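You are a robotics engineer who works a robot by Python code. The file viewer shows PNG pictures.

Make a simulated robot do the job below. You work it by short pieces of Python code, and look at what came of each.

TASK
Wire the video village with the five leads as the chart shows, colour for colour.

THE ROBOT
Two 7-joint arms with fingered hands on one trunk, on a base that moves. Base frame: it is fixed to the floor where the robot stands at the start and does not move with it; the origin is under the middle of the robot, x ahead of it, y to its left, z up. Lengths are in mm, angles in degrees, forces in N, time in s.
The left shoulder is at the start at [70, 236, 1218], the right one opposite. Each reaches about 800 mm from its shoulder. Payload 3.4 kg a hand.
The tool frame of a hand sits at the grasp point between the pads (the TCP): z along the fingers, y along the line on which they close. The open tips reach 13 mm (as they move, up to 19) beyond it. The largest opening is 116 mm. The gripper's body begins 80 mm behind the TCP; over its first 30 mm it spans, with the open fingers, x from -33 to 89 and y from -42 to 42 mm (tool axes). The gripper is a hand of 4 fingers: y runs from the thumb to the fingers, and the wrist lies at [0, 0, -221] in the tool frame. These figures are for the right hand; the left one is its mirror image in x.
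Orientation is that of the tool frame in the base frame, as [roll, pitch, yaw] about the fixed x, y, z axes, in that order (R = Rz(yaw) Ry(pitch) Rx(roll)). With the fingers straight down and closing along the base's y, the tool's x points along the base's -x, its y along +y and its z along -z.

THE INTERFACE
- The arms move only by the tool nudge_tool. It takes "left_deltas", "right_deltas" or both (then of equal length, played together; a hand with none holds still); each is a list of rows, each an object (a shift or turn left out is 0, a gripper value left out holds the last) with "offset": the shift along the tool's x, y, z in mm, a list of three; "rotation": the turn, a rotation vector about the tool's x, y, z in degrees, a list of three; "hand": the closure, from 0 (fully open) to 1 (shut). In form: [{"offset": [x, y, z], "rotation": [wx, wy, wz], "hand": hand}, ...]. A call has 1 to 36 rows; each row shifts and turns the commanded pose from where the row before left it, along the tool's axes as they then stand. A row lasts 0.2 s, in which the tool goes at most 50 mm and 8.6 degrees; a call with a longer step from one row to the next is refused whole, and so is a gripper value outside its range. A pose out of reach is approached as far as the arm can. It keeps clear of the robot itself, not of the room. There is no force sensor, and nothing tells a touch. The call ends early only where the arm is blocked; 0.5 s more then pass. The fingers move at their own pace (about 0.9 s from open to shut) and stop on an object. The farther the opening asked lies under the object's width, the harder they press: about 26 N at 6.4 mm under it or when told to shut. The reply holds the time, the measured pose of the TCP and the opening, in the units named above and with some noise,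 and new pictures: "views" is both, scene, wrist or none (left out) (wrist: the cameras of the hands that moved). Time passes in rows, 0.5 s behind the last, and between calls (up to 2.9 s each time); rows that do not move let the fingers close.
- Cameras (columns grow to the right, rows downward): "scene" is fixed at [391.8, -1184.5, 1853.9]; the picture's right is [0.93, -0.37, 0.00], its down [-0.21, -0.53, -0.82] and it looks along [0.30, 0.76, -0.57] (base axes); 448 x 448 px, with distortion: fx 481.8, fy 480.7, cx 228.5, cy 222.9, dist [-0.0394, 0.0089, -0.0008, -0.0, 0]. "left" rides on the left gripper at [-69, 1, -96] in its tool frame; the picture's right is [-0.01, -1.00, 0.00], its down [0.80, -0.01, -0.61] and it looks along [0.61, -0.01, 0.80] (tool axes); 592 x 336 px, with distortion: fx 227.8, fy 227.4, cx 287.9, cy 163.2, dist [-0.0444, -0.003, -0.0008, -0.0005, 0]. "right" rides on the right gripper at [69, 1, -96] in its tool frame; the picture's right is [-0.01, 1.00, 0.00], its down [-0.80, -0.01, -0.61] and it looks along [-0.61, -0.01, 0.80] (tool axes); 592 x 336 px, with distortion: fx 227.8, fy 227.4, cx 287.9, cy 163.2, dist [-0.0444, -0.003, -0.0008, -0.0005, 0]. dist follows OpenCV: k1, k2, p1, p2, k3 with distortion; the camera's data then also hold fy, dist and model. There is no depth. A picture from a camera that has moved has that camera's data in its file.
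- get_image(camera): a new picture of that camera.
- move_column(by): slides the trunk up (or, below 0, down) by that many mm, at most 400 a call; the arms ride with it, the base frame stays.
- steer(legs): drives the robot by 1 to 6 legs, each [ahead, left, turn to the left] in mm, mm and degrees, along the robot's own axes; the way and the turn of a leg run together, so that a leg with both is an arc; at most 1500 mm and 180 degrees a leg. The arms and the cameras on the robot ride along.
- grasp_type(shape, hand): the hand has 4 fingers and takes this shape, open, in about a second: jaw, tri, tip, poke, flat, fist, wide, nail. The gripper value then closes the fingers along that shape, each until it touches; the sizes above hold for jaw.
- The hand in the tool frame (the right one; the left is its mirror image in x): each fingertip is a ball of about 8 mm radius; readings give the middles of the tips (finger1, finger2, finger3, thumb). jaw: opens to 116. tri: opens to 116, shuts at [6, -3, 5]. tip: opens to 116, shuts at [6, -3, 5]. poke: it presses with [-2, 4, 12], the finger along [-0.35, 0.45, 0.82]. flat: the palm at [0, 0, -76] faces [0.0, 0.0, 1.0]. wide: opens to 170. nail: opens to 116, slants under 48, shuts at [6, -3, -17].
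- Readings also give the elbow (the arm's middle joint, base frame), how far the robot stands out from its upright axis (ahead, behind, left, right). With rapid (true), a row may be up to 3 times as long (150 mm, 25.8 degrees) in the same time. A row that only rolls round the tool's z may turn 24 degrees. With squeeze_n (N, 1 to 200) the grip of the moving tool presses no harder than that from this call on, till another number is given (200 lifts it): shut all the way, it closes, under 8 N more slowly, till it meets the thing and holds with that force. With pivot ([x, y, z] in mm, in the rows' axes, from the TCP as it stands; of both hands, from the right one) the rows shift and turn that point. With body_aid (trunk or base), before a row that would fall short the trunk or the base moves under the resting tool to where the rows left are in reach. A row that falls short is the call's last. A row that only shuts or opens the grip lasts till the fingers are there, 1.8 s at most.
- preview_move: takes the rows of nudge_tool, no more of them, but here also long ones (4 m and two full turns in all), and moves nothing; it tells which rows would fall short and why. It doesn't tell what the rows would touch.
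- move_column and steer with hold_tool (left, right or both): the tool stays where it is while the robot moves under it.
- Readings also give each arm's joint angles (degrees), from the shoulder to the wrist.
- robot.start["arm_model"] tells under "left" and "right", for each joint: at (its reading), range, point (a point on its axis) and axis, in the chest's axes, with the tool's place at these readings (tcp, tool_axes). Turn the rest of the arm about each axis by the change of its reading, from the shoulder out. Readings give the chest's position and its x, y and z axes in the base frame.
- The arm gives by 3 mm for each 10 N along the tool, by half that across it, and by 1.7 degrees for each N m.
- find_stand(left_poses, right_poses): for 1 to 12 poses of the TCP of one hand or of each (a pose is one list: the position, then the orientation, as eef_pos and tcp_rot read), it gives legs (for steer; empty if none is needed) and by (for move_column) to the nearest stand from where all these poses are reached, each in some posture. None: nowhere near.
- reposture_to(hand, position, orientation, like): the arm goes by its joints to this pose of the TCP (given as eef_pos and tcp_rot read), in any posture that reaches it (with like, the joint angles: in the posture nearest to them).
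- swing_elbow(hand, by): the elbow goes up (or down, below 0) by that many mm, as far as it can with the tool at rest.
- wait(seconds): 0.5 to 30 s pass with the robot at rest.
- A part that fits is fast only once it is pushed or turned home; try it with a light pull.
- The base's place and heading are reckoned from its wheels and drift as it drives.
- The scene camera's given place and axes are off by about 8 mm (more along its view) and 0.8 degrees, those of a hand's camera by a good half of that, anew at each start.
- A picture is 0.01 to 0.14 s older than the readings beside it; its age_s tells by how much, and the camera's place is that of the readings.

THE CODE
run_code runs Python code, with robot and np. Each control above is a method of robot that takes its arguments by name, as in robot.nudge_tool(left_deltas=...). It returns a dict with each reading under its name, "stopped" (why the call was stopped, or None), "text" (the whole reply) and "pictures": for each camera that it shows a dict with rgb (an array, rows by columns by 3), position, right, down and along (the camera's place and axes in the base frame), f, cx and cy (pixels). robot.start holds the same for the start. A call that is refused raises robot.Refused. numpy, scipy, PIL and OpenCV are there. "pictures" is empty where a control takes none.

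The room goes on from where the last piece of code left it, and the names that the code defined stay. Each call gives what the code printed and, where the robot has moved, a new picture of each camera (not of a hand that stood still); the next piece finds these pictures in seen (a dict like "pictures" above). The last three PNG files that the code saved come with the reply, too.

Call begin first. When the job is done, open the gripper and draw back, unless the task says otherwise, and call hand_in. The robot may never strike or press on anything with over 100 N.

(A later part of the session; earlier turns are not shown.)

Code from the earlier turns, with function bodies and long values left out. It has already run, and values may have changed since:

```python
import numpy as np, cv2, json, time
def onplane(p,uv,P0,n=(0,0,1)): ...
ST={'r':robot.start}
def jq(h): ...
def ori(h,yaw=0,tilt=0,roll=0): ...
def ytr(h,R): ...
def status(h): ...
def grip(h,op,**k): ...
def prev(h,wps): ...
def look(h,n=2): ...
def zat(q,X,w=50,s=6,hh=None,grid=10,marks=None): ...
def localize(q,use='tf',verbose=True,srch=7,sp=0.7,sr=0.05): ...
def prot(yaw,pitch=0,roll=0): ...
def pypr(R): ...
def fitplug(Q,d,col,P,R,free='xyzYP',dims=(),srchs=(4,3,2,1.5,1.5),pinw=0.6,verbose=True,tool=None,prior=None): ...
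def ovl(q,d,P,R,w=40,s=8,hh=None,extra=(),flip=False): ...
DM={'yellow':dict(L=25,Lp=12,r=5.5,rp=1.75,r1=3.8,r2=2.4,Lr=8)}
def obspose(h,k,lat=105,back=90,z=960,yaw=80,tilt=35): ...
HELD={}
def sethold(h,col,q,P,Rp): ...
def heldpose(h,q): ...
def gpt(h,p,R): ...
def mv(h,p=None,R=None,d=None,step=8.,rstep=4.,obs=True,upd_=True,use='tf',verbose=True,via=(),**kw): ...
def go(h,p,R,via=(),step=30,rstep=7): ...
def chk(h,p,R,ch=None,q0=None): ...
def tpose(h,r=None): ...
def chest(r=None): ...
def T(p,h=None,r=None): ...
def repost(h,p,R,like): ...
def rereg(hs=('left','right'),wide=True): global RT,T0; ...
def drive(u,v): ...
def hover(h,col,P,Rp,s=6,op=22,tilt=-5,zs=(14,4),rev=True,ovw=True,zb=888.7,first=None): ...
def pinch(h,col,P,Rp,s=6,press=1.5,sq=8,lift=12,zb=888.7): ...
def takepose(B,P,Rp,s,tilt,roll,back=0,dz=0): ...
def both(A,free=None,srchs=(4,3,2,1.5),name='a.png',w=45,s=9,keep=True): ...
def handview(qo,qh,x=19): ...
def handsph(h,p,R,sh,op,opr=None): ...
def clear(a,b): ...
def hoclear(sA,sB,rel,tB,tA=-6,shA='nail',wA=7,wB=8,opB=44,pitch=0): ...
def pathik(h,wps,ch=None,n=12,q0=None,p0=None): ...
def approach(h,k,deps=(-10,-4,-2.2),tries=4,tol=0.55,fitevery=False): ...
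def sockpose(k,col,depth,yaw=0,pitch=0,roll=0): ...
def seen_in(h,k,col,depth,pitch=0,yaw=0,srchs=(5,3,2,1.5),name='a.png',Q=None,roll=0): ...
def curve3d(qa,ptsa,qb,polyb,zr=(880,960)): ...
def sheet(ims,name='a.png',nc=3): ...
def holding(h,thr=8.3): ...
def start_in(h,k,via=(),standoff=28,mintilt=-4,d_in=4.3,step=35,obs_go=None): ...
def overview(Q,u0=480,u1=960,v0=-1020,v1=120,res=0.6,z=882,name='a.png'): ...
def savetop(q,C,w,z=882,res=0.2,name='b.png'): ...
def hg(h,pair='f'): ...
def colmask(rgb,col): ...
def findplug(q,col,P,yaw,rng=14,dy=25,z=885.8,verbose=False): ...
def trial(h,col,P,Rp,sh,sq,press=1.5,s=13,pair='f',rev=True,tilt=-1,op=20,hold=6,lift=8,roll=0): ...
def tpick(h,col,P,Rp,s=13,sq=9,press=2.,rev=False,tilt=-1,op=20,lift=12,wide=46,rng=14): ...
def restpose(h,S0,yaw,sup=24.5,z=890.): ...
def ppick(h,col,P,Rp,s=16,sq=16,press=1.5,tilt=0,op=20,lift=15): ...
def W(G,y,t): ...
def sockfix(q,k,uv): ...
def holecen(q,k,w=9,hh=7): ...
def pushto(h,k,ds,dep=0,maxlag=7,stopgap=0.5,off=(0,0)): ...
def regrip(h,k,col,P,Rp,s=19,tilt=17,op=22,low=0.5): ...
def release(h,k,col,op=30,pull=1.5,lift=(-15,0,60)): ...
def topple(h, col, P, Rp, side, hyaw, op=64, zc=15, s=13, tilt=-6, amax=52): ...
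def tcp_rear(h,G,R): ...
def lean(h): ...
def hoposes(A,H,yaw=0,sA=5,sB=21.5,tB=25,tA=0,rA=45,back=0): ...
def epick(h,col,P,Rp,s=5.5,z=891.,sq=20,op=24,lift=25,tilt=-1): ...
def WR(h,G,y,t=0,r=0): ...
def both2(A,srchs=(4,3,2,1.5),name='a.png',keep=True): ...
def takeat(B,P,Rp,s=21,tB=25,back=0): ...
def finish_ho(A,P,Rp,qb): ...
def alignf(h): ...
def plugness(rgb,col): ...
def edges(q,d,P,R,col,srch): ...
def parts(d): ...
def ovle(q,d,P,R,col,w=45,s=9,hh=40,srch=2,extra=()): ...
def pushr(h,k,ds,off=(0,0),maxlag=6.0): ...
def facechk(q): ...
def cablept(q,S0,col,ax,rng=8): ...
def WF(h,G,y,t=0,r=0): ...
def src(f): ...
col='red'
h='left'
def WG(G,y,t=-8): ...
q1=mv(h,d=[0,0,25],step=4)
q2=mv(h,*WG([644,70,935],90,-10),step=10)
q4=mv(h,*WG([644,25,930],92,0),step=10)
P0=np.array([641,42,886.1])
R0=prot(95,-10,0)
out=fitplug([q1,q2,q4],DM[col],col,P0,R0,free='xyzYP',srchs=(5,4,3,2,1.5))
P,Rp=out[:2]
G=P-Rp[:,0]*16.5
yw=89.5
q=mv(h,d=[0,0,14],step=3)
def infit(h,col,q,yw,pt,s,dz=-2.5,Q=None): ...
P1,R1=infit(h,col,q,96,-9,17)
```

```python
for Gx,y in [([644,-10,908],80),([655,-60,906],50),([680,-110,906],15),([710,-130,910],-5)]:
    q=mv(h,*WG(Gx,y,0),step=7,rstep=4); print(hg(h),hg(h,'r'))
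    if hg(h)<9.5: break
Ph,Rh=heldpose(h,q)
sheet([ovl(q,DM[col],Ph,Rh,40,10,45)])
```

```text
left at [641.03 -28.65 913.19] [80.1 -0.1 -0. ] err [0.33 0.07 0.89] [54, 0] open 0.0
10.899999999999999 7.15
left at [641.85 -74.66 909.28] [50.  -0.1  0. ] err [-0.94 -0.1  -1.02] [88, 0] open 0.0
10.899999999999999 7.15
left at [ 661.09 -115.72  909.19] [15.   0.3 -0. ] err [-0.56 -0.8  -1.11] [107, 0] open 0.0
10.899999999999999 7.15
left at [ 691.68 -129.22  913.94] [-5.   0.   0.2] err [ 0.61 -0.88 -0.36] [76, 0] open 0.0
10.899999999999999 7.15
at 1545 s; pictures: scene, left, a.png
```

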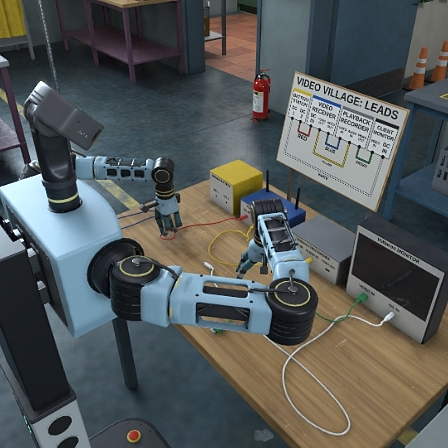

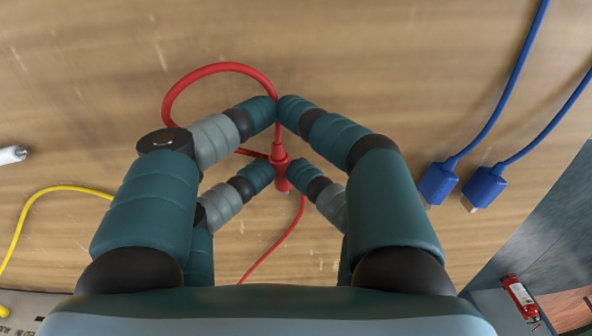

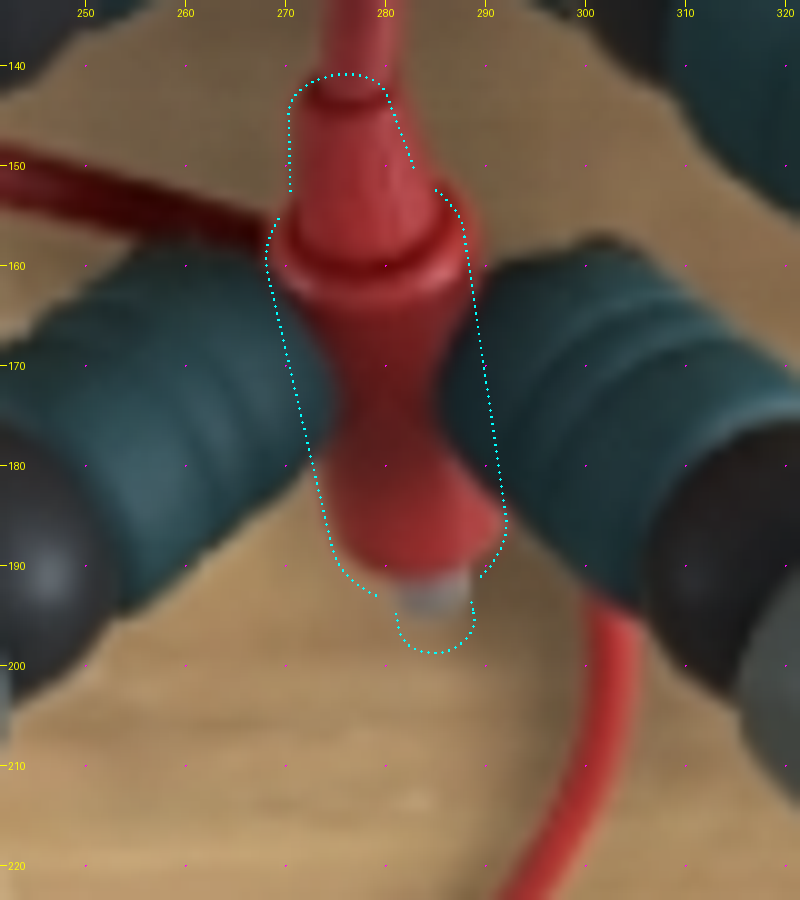

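```python
q=mv(h,*WG([712,-105,926],-5,5),step=7,rstep=4); print(hg(h),hg(h,'r'))
drive(335,-400)
q=localize(look(h)); print(hg(h),hg(h,'r')); status(h); status('right')
k='dc2'
po,Ro=obspose('right',k,lat=130,z=965); print(po,ytr('right',Ro))
r=prev('right',[([800,-400,1000],ori('right',70,25)),(po,Ro)])
```

```text
left at [ 694.05 -102.19  929.72] [-5.   4.9 -0.1] err [1.28 1.13 1.09] [65, 0] open 0.0
11.5 7.75
 reg left [-0.7  -1.02 -0.4  -0.06 -0.06  0.01] [60, 23] 0.08
 reg right [-0.75 -0.41  0.13 -0.06  0.01 -0.08] [79, 20] 0.09
 reg left [-0.22 -0.24 -0.43 -0.06 -0.06  0.05] [61, 22] 0.08
 reg right [ 0.01  0.34  0.12 -0.05 -0.   -0.05] [80, 19] 0.09
chest [ 337.7 -398.6 1252.9] yaw -0.46
loc left [-0.14 -0.19 -0.35 -0.05 -0.04  0.05] [60, 22] 0.07 tcp [799.89 -81.93 929.73] [-5.02  4.85 -0.06]
5.45 7.0
left p [799.  -81.3 929.8] ytr [-5.   4.8  0. ] open 0.0 q [50.9, 66.8, -61.7, 105.8, 71.2, -81.8, -58.5] elb [ 523.   84. 1179.] chest [ 338. -399. 1253.] t 1555.0
right p [ 796.2 -569.6 1019.8] ytr [44.9  9.6 -0.1] open 115.3 q [83.5, 53.5, -84.9, 113.3, 83.9, -82.1, -75.7] elb [ 590. -838. 1234.] chest [ 338. -399. 1253.] t 1555.0
[ 847.7  -258.87  965.  ] [78.92 35.    0.  ]
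every row is in reach
right fingertips at the last pose, as now bent (base frame): [[824.0, -17.0, 950.0], [821.0, 14.0, 972.0], [952.0, 28.0, 972.0], [956.0, -4.0, 951.0]]
at 1555 s; pictures: scene, right, left
```

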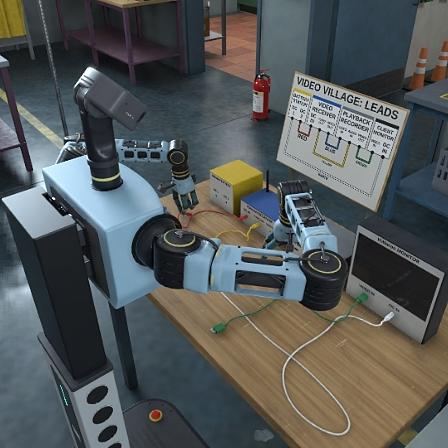

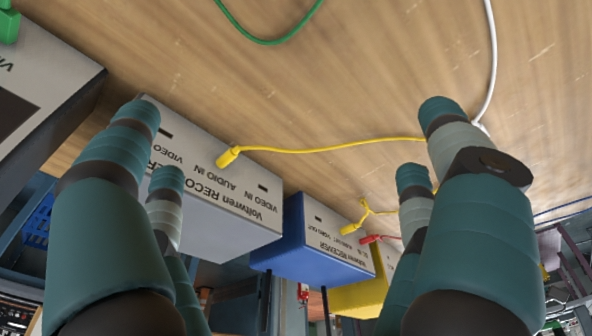

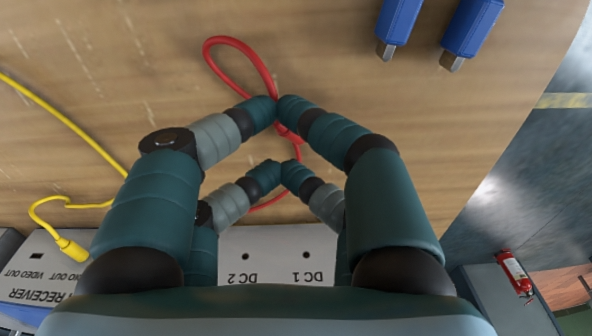

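```python
HELD.pop(h,None)
go('right',[800,-260,965],ori('right',79,30),via=[([800,-400,1000],ori('right',70,25))])
qr=localize(look('right')); q=localize(look(h))
sheet([zat(qr,[785,-90,900],90,9,55)]); print(hg(h),hg(h,'r'))
```

```text
right p [ 800.4 -262.7  965.9] ytr [79.  29.8 -0.2] open 115.3 q [73.8, 10.0, -87.2, 84.9, 76.5, -58.6, -95.5] elb [ 668. -656. 1174.] chest [ 339. -398. 1251.] t 1558.6
loc right [ 0.23 -1.2  -0.11  0.08 -0.03  0.01] [88, 9] 0.11 tcp [ 800.19 -264.12  966.16] [78.99 29.98 -0.17]
loc left [-0.77 -0.42 -0.71 -0.03  0.02  0.02] [60, 16] 0.07 tcp [799.91 -81.47 929.54] [-5.02  4.87 -0.1 ]
5.45 7.0
at 1559 s; pictures: scene, right, a.png
```

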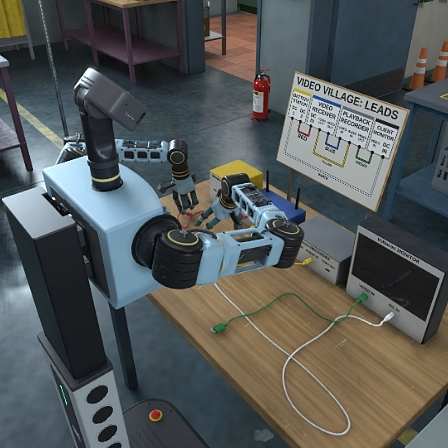

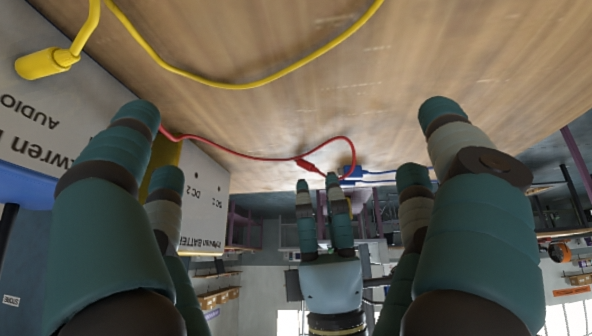

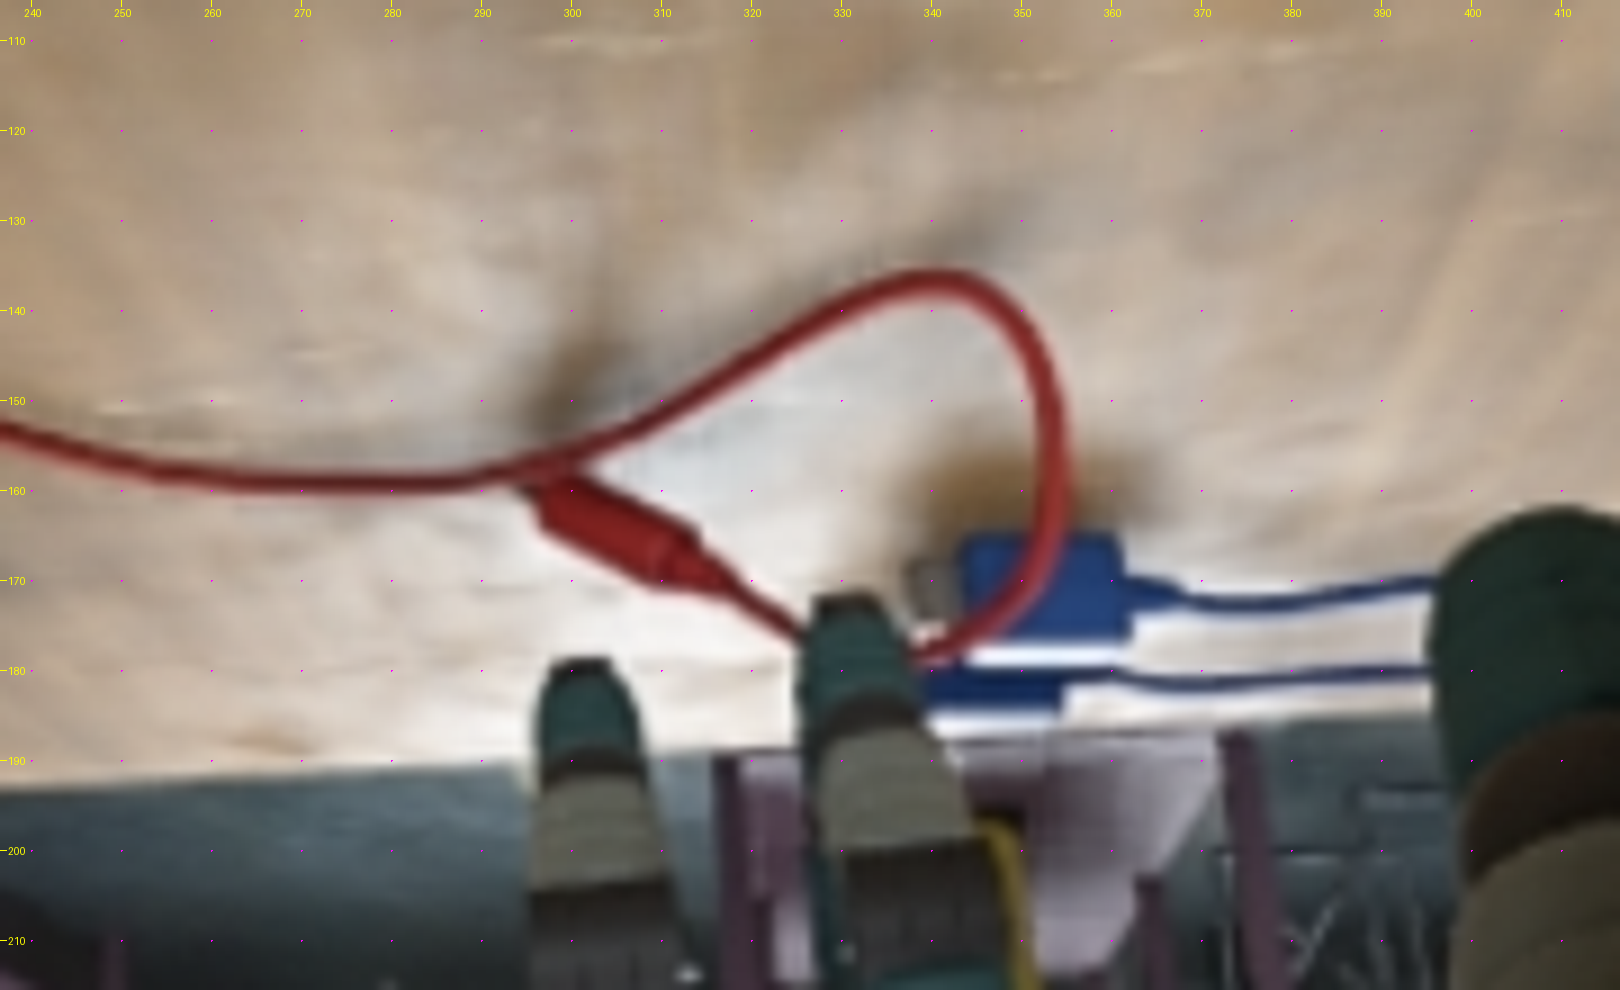

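```python
go('right',[760,-330,1000],ori('right',70,20))
wps=[WR(h,np.array([720,-60,912.]),0,12),WR(h,np.array([635,-62,905.]),10,18),WR(h,np.array([628,-64,893.]),10,22)]
r=prev(h,wps+[WG([660,12,890],38,0)])
if 'every row' in r['text']:
    q=mv(h,*wps[1],via=wps[:1],step=8); print(hg(h),hg(h,'r'))
    q=mv(h,*wps[2],step=3); print(hg(h),hg(h,'r'))
```

```text
right p [ 759.9 -330.  1000.5] ytr [69.9 20.2  0.2] open 115.3 q [79.7, 18.9, -86.8, 102.6, 75.8, -72.2, -76.4] elb [ 670. -697. 1206.] chest [ 338. -398. 1251.] t 1559.7
left hand would fall short: row 3 (row 3: joint 4 at its end (1 is at the shoulder); short by 12.0 mm and 3.0 degrees; another posture of the arm reaches the last pose; with body_aid the robot looks for a place from which the rows are in reach)
left fingertips at the last pose, as now bent (base frame): [[616.0, 171.0, 887.0], [635.0, 204.0, 892.0], [626.0, 211.0, 892.0], [605.0, 180.0, 887.0]]
at 1560 s; pictures: scene, right
```

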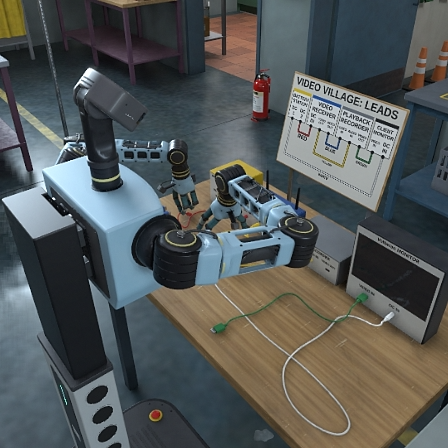

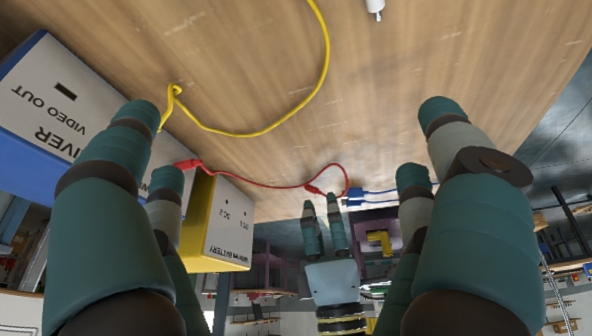

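```python
wps=[WR(h,np.array([720,-60,915.]),0,8),WR(h,np.array([652,-58,910.]),10,10),WR(h,np.array([642,-60,898.]),10,12)]
r=prev(h,wps+[WG([660,12,890],38,0)])
if 'every row' in r['text']:
    q=mv(h,*wps[1],via=wps[:1],step=8); print(hg(h),hg(h,'r'))
    q=mv(h,*wps[2],step=3); print(hg(h),hg(h,'r'))
    grip(h,24)
    q=mv(h,*WG([690,-45,945],10,-3),step=6)
    grip(h,60)
    q=localize(look(h)); savetop(q,[690,-50],110,882,0.2,'b.png')
```

```text
every row is in reach
left fingertips at the last pose, as now bent (base frame): [[616.0, 172.0, 887.0], [635.0, 204.0, 892.0], [626.0, 211.0, 892.0], [604.0, 180.0, 887.0]]
left at [670.25 -55.21 915.89] [ 9.9 10.  -0. ] err [ 0.55 -0.33 -1.64] [76, 0] open 0.0
5.45 7.0
left at [659.92 -56.73 907.27] [ 9.9 12.1 -0.1] err [0.5  0.19 1.12] [66, 0] open 0.0
5.45 7.0
left at [671.05 -48.21 951.59] [10.  -3.  -0.2] err [-0.48  0.05  1.3 ] [99, 0] open 25.8
loc left [-0.23 -0.12 -0.1  -0.06  0.06  0.03] [111, 0] 0.06 tcp [671.28 -47.87 951.67] [10.04 -2.96 -0.16]
at 1570 s; pictures: scene, left, b.png
```

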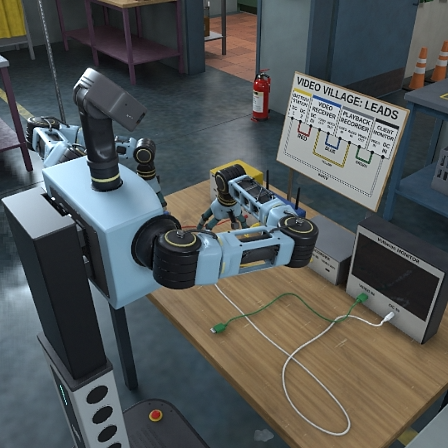

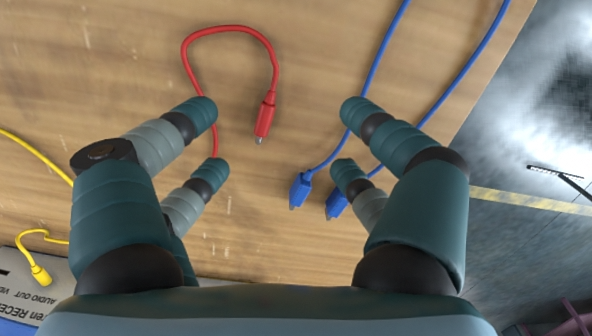

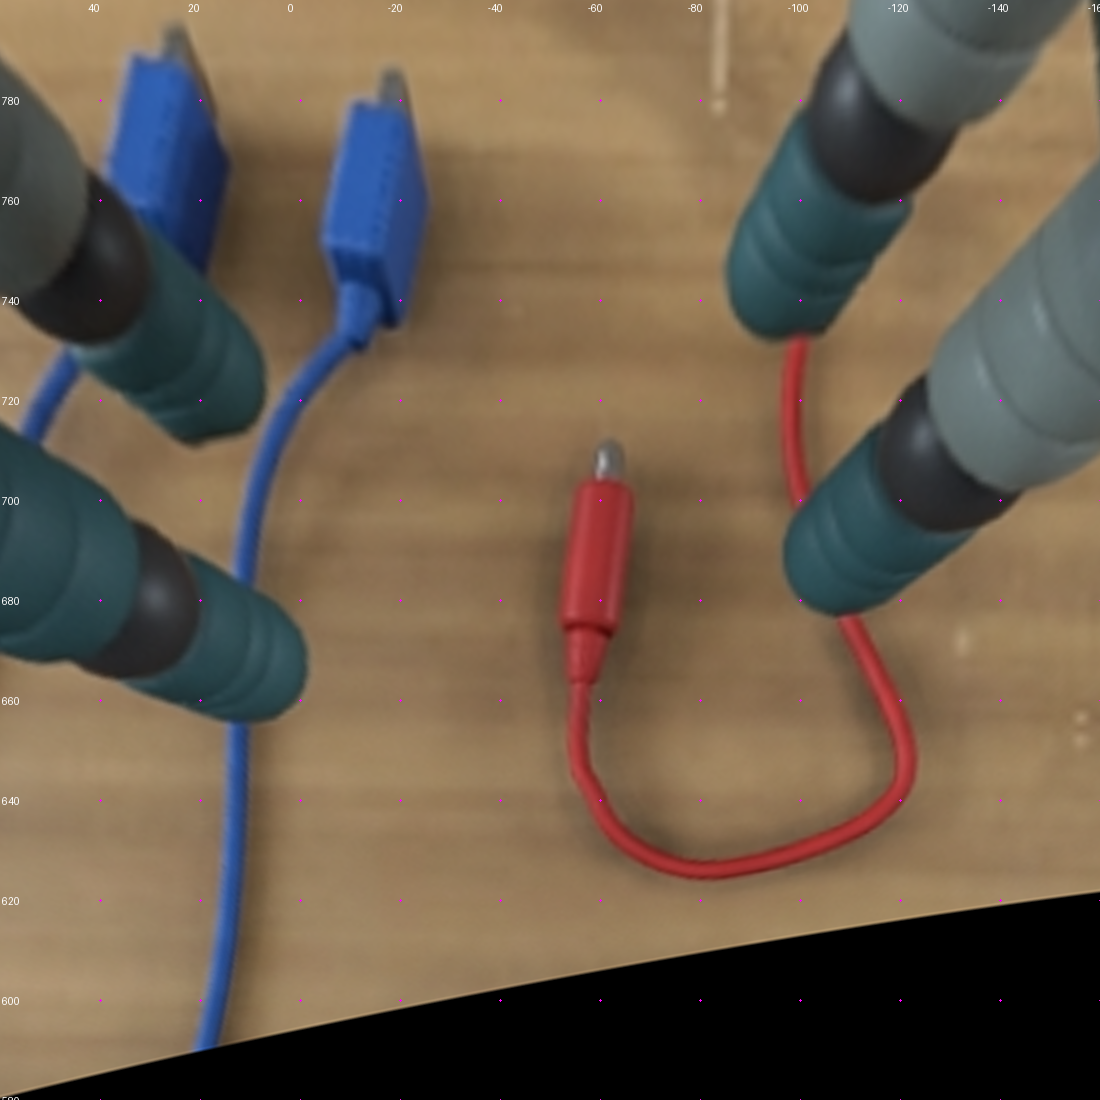

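```python
P,Rp=findplug(q,col,np.array([701,-60.5,885.75]),-6)
res=tpick(h,col,P,Rp,s=15,rev=False,lift=9,wide=40,op=22,tilt=-1)
q=res[0]; print(gpt(h,q['tp'],q['tR']),hg(h),hg(h,'r'))
S0=np.array([664.0,12.0])
p_,R_=restpose(h,S0,38,sup=20,z=890.5)
print(ytr(h,R_),gpt(h,p_,R_))
if hg(h)>10:
    q=mv(h,p_+[0,0,5],R_,step=5,rstep=3); print(hg(h),hg(h,'r'))
Ph,Rh=heldpose(h,q); print(Ph,pypr(Rh))
sheet([ovl(q,DM[col],Ph,Rh,60,7,55,extra=[np.r_[S0,882]])])
```

```text
found [1208.   700.1  -60.8   -7.2]
plug [699.68 -60.82 885.75] [-7.1 -0.   0. ] tip [709.6  -62.06 885.75] n [82] res 0.22 sd [0.11 0.05 0.16] {}
plug [697.96 -60.8  895.11] [-6.1  1.4  0. ] tip [707.9  -61.87 895.36] n [25] res 0.29 sd [0.31 0.34 0.52 0.79 1.85] {}
halfgap 11.05 5.9
[685.01 -60.41 897.1 ] 5.9 5.6
[36.94 -1.01  0.06] [670.18  15.57 892.98]
[697.96 -60.8  895.11] [-6.15  1.41  0.  ]
at 1580 s; pictures: scene, left, a.png
```

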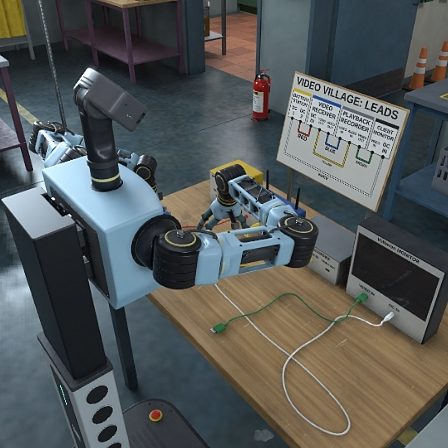

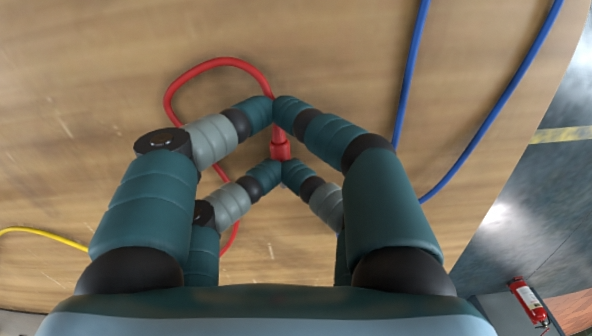

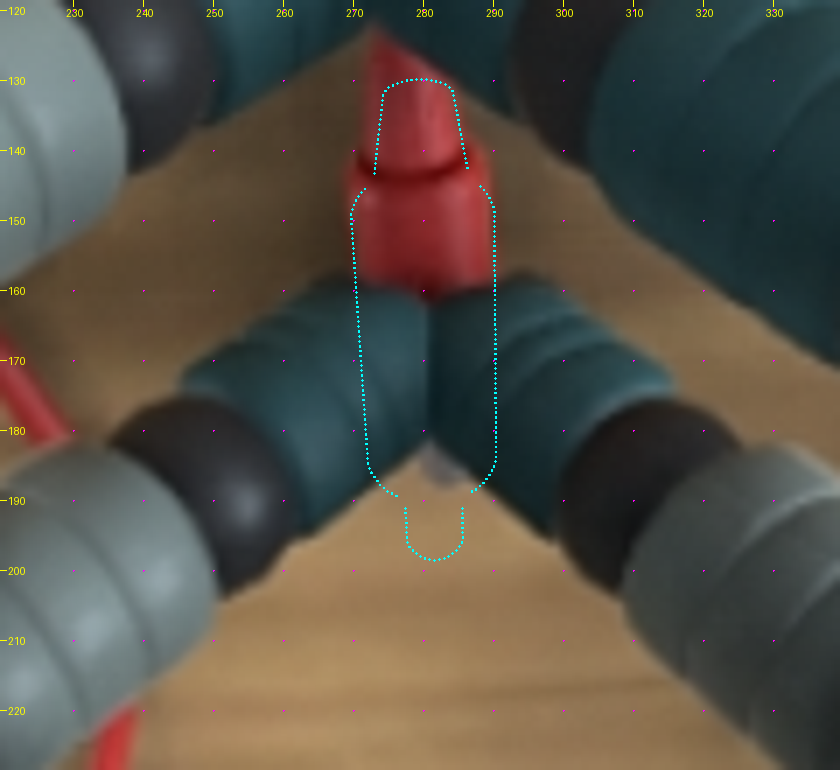

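```python
HELD.pop(h,None)
grip(h,30)
q=mv(h,*WG([690,-58,935],-6,-5),step=6)
for j in robot.start['arm_model']['left']['joints'] if 'joints' in robot.start['arm_model']['left'] else []: print(j['range'])
for t in (-25,-35,-45):
    print(t); r=prev(h,[WG([686,-59,910],-6,t),WG([686,-59,888],-6,t),WG([668,15,895],38,t)])
```

```text
left at [672.35 -54.55 940.91] [-5.7 -4.9  0.1] err [ 0.8   1.52 -0.03] [115, 0] open 29.7
-25
every row is in reach
left fingertips at the last pose, as now bent (base frame): [[636.0, 171.0, 912.0], [655.0, 199.0, 895.0], [618.0, 225.0, 896.0], [599.0, 197.0, 912.0]]
-35
every row is in reach
left fingertips at the last pose, as now bent (base frame): [[638.0, 173.0, 917.0], [655.0, 199.0, 896.0], [618.0, 225.0, 896.0], [600.0, 200.0, 917.0]]
-45
every row is in reach
left fingertips at the last pose, as now bent (base frame): [[640.0, 177.0, 922.0], [655.0, 199.0, 896.0], [618.0, 225.0, 896.0], [603.0, 203.0, 922.0]]
at 1583 s; pictures: scene, left
```

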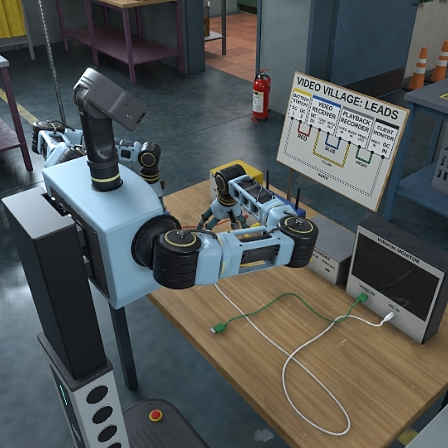

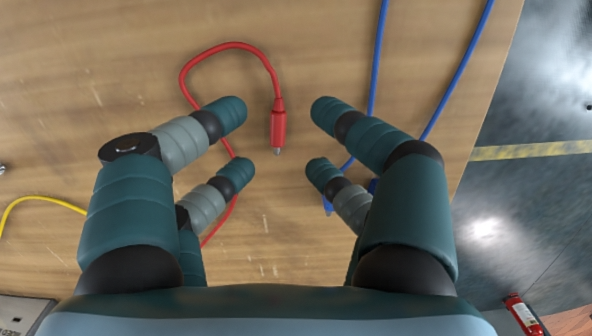

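```python
P,Rp=findplug(q,col,np.array([699,-60.8,885.75]),-7); yw=pypr(Rp)[0]; print(P,yw)
G=P-Rp[:,0]*14
grip(h,21)
q=mv(h,*WG([G[0],G[1],912],yw,-45),step=8,rstep=5); status(h)
def balls(h,q):
    T=np.array(q['tips']); W=q['tp']+T@q['tR'].T; return W
q=mv(h,*WG([G[0],G[1],895],yw,-45),step=4); print(balls(h,q)[1:3].round(2))
for z in (891,889.5,888,886.8):
    q=mv(h,*WG([G[0],G[1],z],yw,-45),step=2,upd_=False,verbose=False); print(z,gpt(h,q['tp'],q['tR']).round(2),balls(h,q)[1:3,2].round(2),q['loc'][1])
sheet([ovl(q,DM[col],P,Rp,50,8,50)])
```

```text
[698.82 -60.44 885.75] -9.01488752214709
left at [673.99 -56.89 928.16] [ -9.1 -45.2  -0. ] err [-0.74 -0.27 -0.31] [119, 0] open 20.4
left p [673.8 -55.7 928.2] ytr [ -9.2 -45.2   0. ] open 20.4 q [63.7, 56.7, -83.6, 87.1, 93.8, -115.3, -65.5] elb [ 570.   53. 1178.] chest [ 339. -399. 1253.] t 1586.1
left at [675.03 -57.11 912.58] [ -9.2 -45.2  -0. ] err [ 0.3  -0.49  1.11] [100, 0] open 20.4
[[681.99 -77.18 896.51]
 [688.6  -41.07 896.28]]
891 [685.22 -58.67 891.18] [891.61 891.38] [91, 0]
889.5 [685.01 -58.04 889.82] [890.25 890.03] [88, 0]
888 [685.05 -58.62 889.91] [889.75 889.15] [87, 0]
886.8 [685.11 -58.45 889.98] [889.82 889.64] [87, 0]
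at 1590 s; pictures: scene, left, a.png
```

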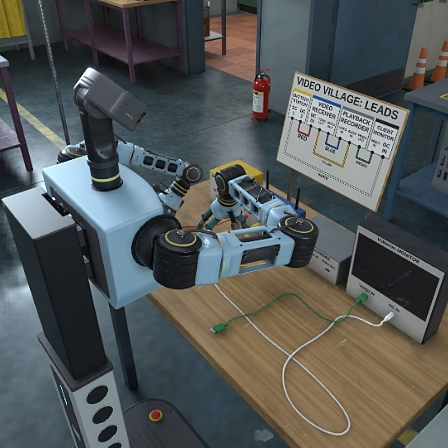

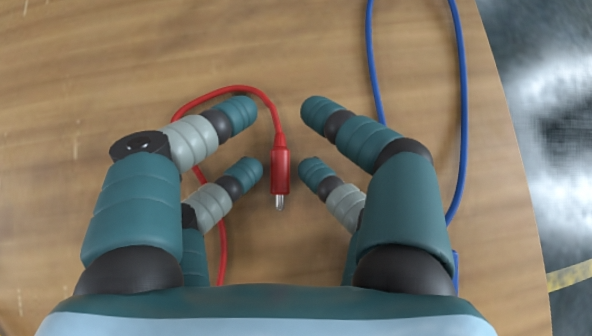

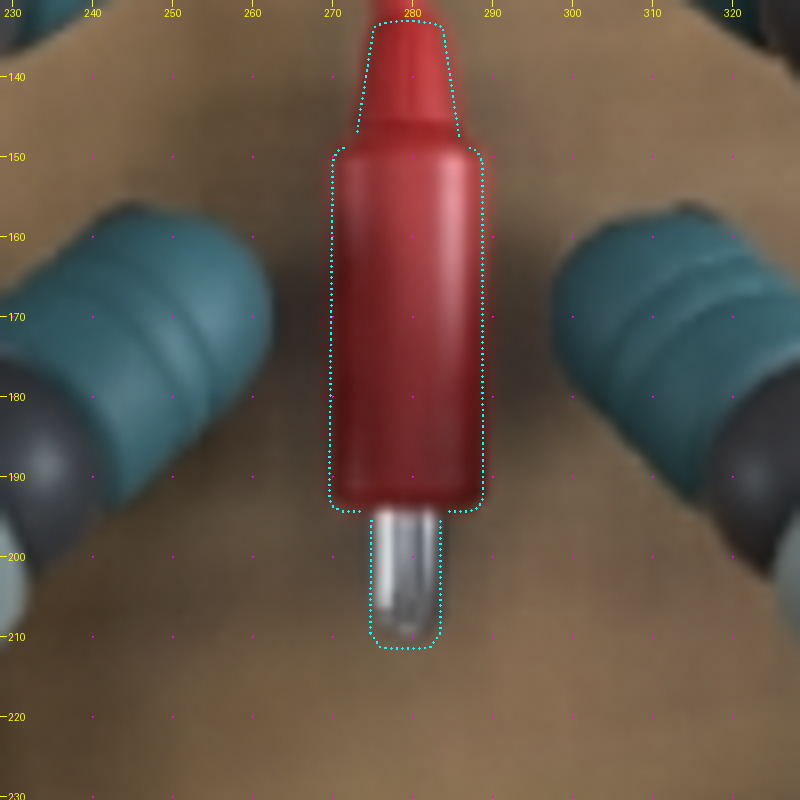

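```python
q=mv(h,*WG([G[0],G[1],888.3],yw,-45),step=2,upd_=False,verbose=False)
grip(h,0,squeeze_n=8); q=localize(look(h),verbose=False); print(hg(h),q['tips'][1:3],balls(h,q)[1:3,2].round(2))
q=mv(h,*WG([G[0],G[1],899.5],yw,-45),step=2.5,upd_=False); print(hg(h),q['tips'][1:3])
P1,R1=infit(h,col,q,yw,0,14,-4)
sheet([ovl(q,DM[col],P1,R1,50,8,50)])
```

```text
10.9 [[ 18.8   8.    4.7]
 [ 19.1 -13.8   4.9]] [889.84 889.6 ]
left at [674.55 -56.74 914.41] [ -9.2 -45.1   0. ] err [-0.18 -0.12 -1.57] [109, 0] open 0.0
10.5 [[ 18.8   8.    4.7]
 [ 18.9 -13.    4.9]]
plug [700.1  -63.06 865.93] [-13.8 -16.9  -0. ] tip [709.4  -65.35 863.03] n [28] res 0.21 sd [0.17 0.1  1.92 0.29 3.96] {}
s 24.58 axis-pads [ -7.54   0.93 -24.85] 10.5
at 1594 s; pictures: scene, left, a.png
```

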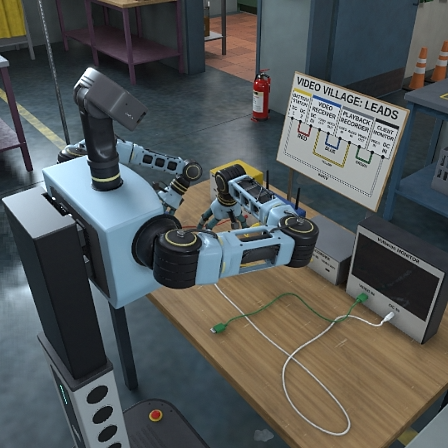

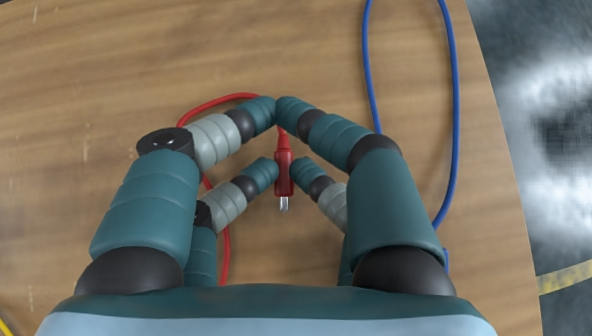

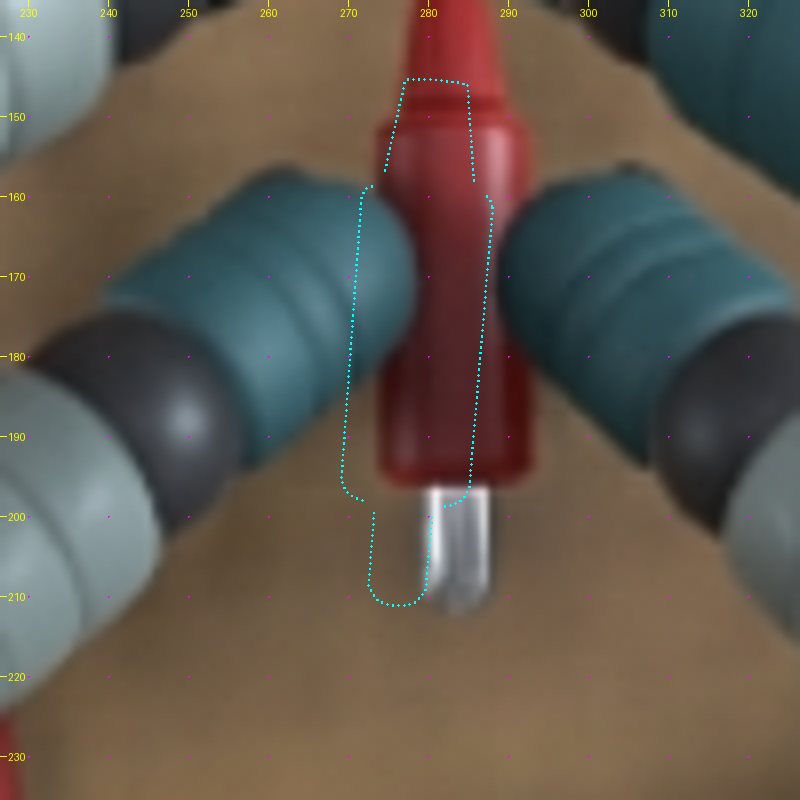

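```python
def fpair(h,q):
    T=np.array(q['tips']); s=1 if h=='left' else -1
    f=T[T[:,0]*s>0]; return q['tp']+q['tR']@f.mean(0)
def infit(h,col,q,yw,pt,s,dz=-2.5,Q=None,free='xyzYP'):
    R0=prot(yw,pt,0); G=fpair(h,q); P0=G+[0,0,dz]+R0[:,0]*s
    P1,R1=fitplug(Q or [q],DM[col],col,P0,R0,free=free,srchs=(4,3,2,1.5,1.5))[:2]
    ax=P1+R1[:,0]*((G-P1)@R1[:,0]); print('s',((P1-G)@R1[:,0]).round(2),'axis-pads',(ax-G).round(2),hg(h))
    sethold(h,col,q,P1,R1); return P1,R1
P1,R1=infit(h,col,q,yw,0,14.5,-4.3,free='xyY')
p_,R_=restpose(h,S0,38,sup=20,z=890.5)
print(ytr(h,R_),gpt(h,p_,R_))
q=mv(h,p_+[0,0,4.5],R_,step=5,rstep=3); print(hg(h),hg(h,'r'))
Ph,Rh=heldpose(h,q); print(Ph,pypr(Rh))
sheet([ovl(q,DM[col],Ph,Rh,60,7,55,extra=[np.r_[S0,882]])])
```

```text
plug [699.87 -58.04 893.37] [-8.4 -0.   0. ] tip [709.76 -59.51 893.37] n [66] res 0.28 sd [0.07 0.05 0.16] {}
s 15.28 axis-pads [ 0.01  0.05 -4.3 ] 10.5
[ 37.29 -45.16  -0.01] [669.63  13.16 895.04]
left at [662.25   5.76 915.98] [ 37.2 -45.4   0.1] err [ 0.86 -1.13 -0.06] [108, 0] open 0.0
10.25 5.6
[680.55  23.14 894.82] [37.92 -0.31  0.1 ]
at 1598 s; pictures: scene, left, a.png
```

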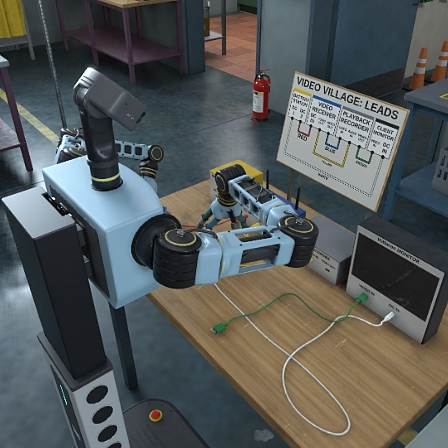

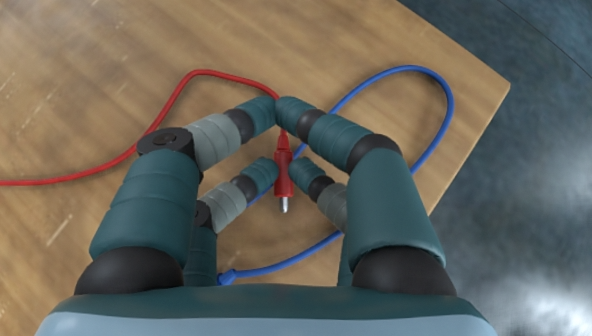

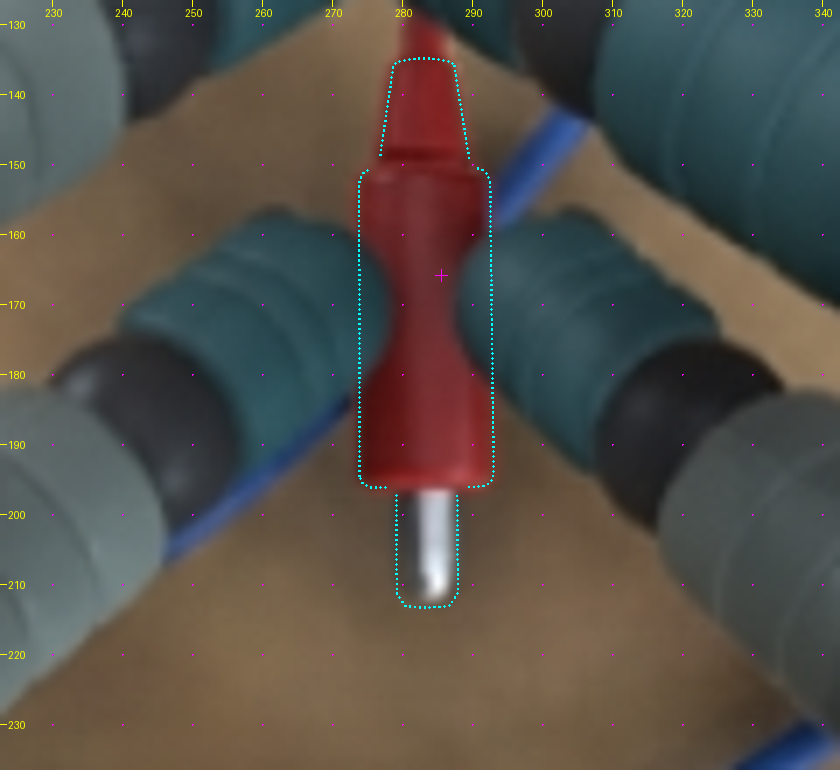

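```python
q=mv(h,p_+[0,0,-0.3],R_,step=2,upd_=False); print(hg(h),fpair(h,q))
grip(h,13); q=localize(look(h),verbose=False); print(hg(h),q['tips'][1:3])
P0=np.r_[S0,0]+prot(38,0,0)[:,0]*20+[0,0,886]
P,Rp=fitplug([q],DM[col],col,P0,prot(38,-11,0),free='xyY')[:2]
im=[ovl(q,DM[col],P,Rp,60,7,55,extra=[np.r_[S0,882]])]
sheet(im)
```

```text
left at [661.33   7.87 911.28] [ 37.2 -45.4   0.1] err [-0.07  0.98  0.04] [102, 0] open 0.0
10.25 [667.74  15.6  894.6 ]
15.2 [[ 18.5  15.4   4.9]
 [ 19.2 -15.    3.7]]
plug [678.92  27.03 886.  ] [ 53.1 -11.    0. ] tip [684.81  34.89 884.09] n [93] res 0.2 sd [0.06 0.07 0.14] {}
at 1600 s; pictures: scene, left, a.png
```

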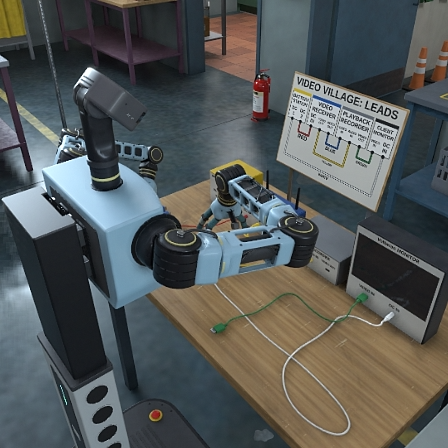

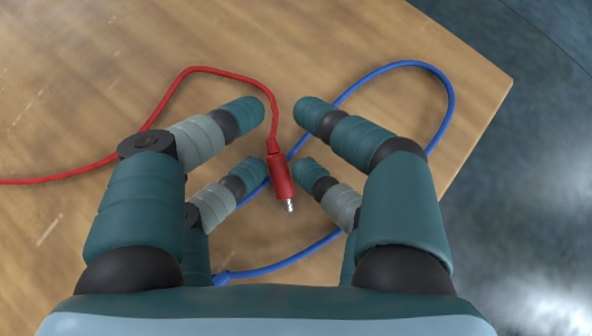

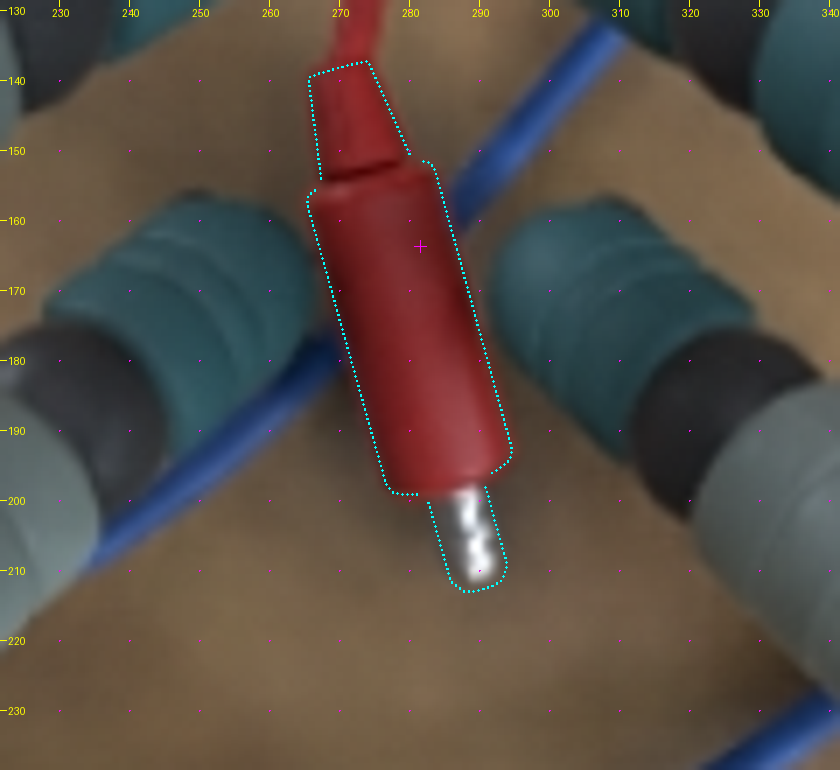

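```python
Bp=np.array([onplane(q,p,[0,0,882]) for p in [(240,205),(267,179),(288,157),(305,135)]]); print(Bp.round(1))
a=Rp[:,0]; 
d=Bp[2]-Bp[1]; t=np.linalg.solve(np.c_[-a[:2],-d[:2]],Bp[1][:2]-P[:2]); print('cross s',t[0])
print([onplane(q,p,[0,0,887]).round(1) for p in [(274,125),(274.5,110),(268,92)]])
G=P-a*t[0]; print(G)
grip(h,19)
q=mv(h,*WG([G[0],G[1],903],43,-30),step=3,rstep=4)
q=mv(h,*WG([G[0],G[1],903],43,0),step=3,rstep=4)
q2=q
P,Rp=fitplug([q],DM[col],col,P,Rp,free='xyY')[:2]
sheet([ovl(q,DM[col],P,Rp,70,6,70,extra=[G])])
```

```text
[[700.8   7.2 882. ]
 [677.5  10.6 882. ]
 [658.   12.6 882. ]
 [639.5  12.5 882. ]]
cross s 19.637407412425727
[array([647.6,  -6.7, 887. ]), array([639.5, -12.6, 887. ]), array([632.3, -23.6, 887. ])]
[667.36  11.61 889.75]
left at [655.68   2.45 917.13] [ 43.2 -29.9  -0.2] err [-1.22  0.6   0.9 ] [81, 0] open 20.8
left at [652.91  -2.06 907.59] [43.1  0.1 -0. ] err [-0.55 -0.71  0.29] [52, 4] open 20.8
plug [679.15  27.55 886.  ] [ 53.5 -11.    0. ] tip [684.99  35.44 884.09] n [66] res 0.13 sd [0.08 0.09 0.17] {}
at 1604 s; pictures: scene, left, a.png
```

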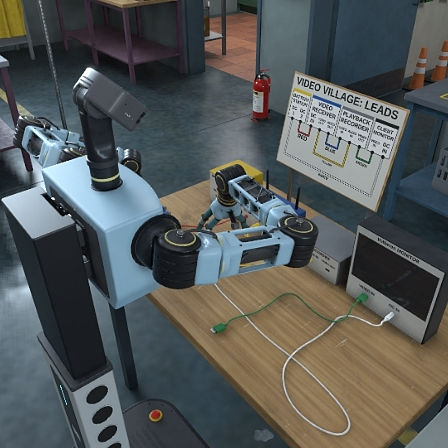

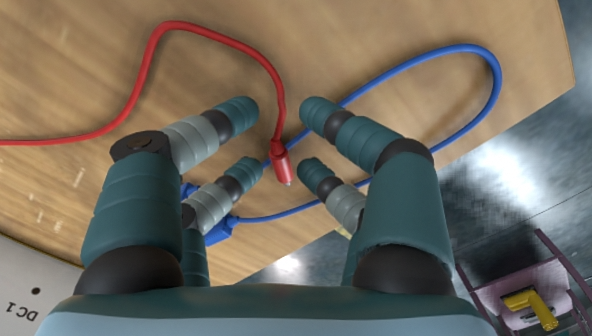

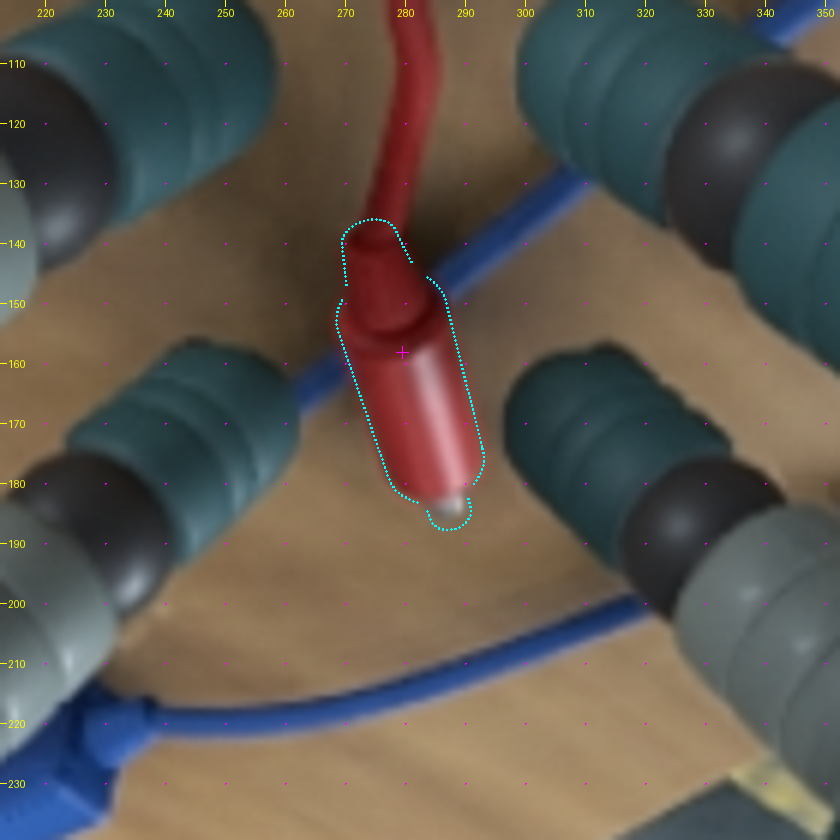

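```python
G=P-Rp[:,0]*19.8
q=mv(h,*WG([G[0],G[1],894],43,0),step=3); print(gpt(h,q['tp'],q['tR']))
q=mv(h,*WG([G[0],G[1],888.8],43,0),step=2,upd_=False); print(gpt(h,q['tp'],q['tR']),q['tips'])
grip(h,0,squeeze_n=14); q=localize(look(h),verbose=False); print(hg(h),hg(h,'r'),q['tips'],fpair(h,q))
q=mv(h,d=[0,0,14],step=3); print(hg(h),hg(h,'r'),q['tips'])
P1,R1=infit(h,col,q,48,-11,20,-1.5)
sheet([ovl(q,DM[col],P1,R1,70,6,70)])
```

```text
left at [653.45  -0.75 897.12] [43.2  0.   0. ] err [-0.25  0.28 -1.18] [44, 3] open 20.8
[667.31  12.25 892.84]
left at [654.84  -1.83 893.89] [43.1  0.1 -0. ] err [ 1.15 -0.8   0.79] [43, 1] open 20.9
[668.72  11.17 889.64] [[-18.5  17.    4.1]
 [ 19.3  17.6   4.9]
 [ 18.7 -18.3   3.7]
 [-19.  -18.3   4.8]]
12.9 8.100000000000001 [[-18.6   9.3   6.2]
 [ 19.2  12.5   3.9]
 [ 19.1 -13.3   3.9]
 [-18.8  -6.9   5.7]] [667.29  11.73 890.92]
left at [653.51  -1.5  907.54] [43.1  0.1 -0. ] err [-0.18 -0.46  0.44] [58, 4] open 0.0
10.75 7.4 [[-19.4   8.6   5.5]
 [ 18.9  10.8   4.5]
 [ 18.8 -10.7   3.3]
 [-17.7  -6.2   4.7]]
plug [680.63  27.91 897.59] [ 51.4 -11.4   0. ] tip [686.75  35.57 895.61] n [63] res 0.25 sd [0.43 0.41 0.52 0.21 0.7 ] {}
s 22.03 axis-pads [-0.17 -0.31 -1.72] 10.75
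at 1609 s; pictures: scene, left, a.png
```

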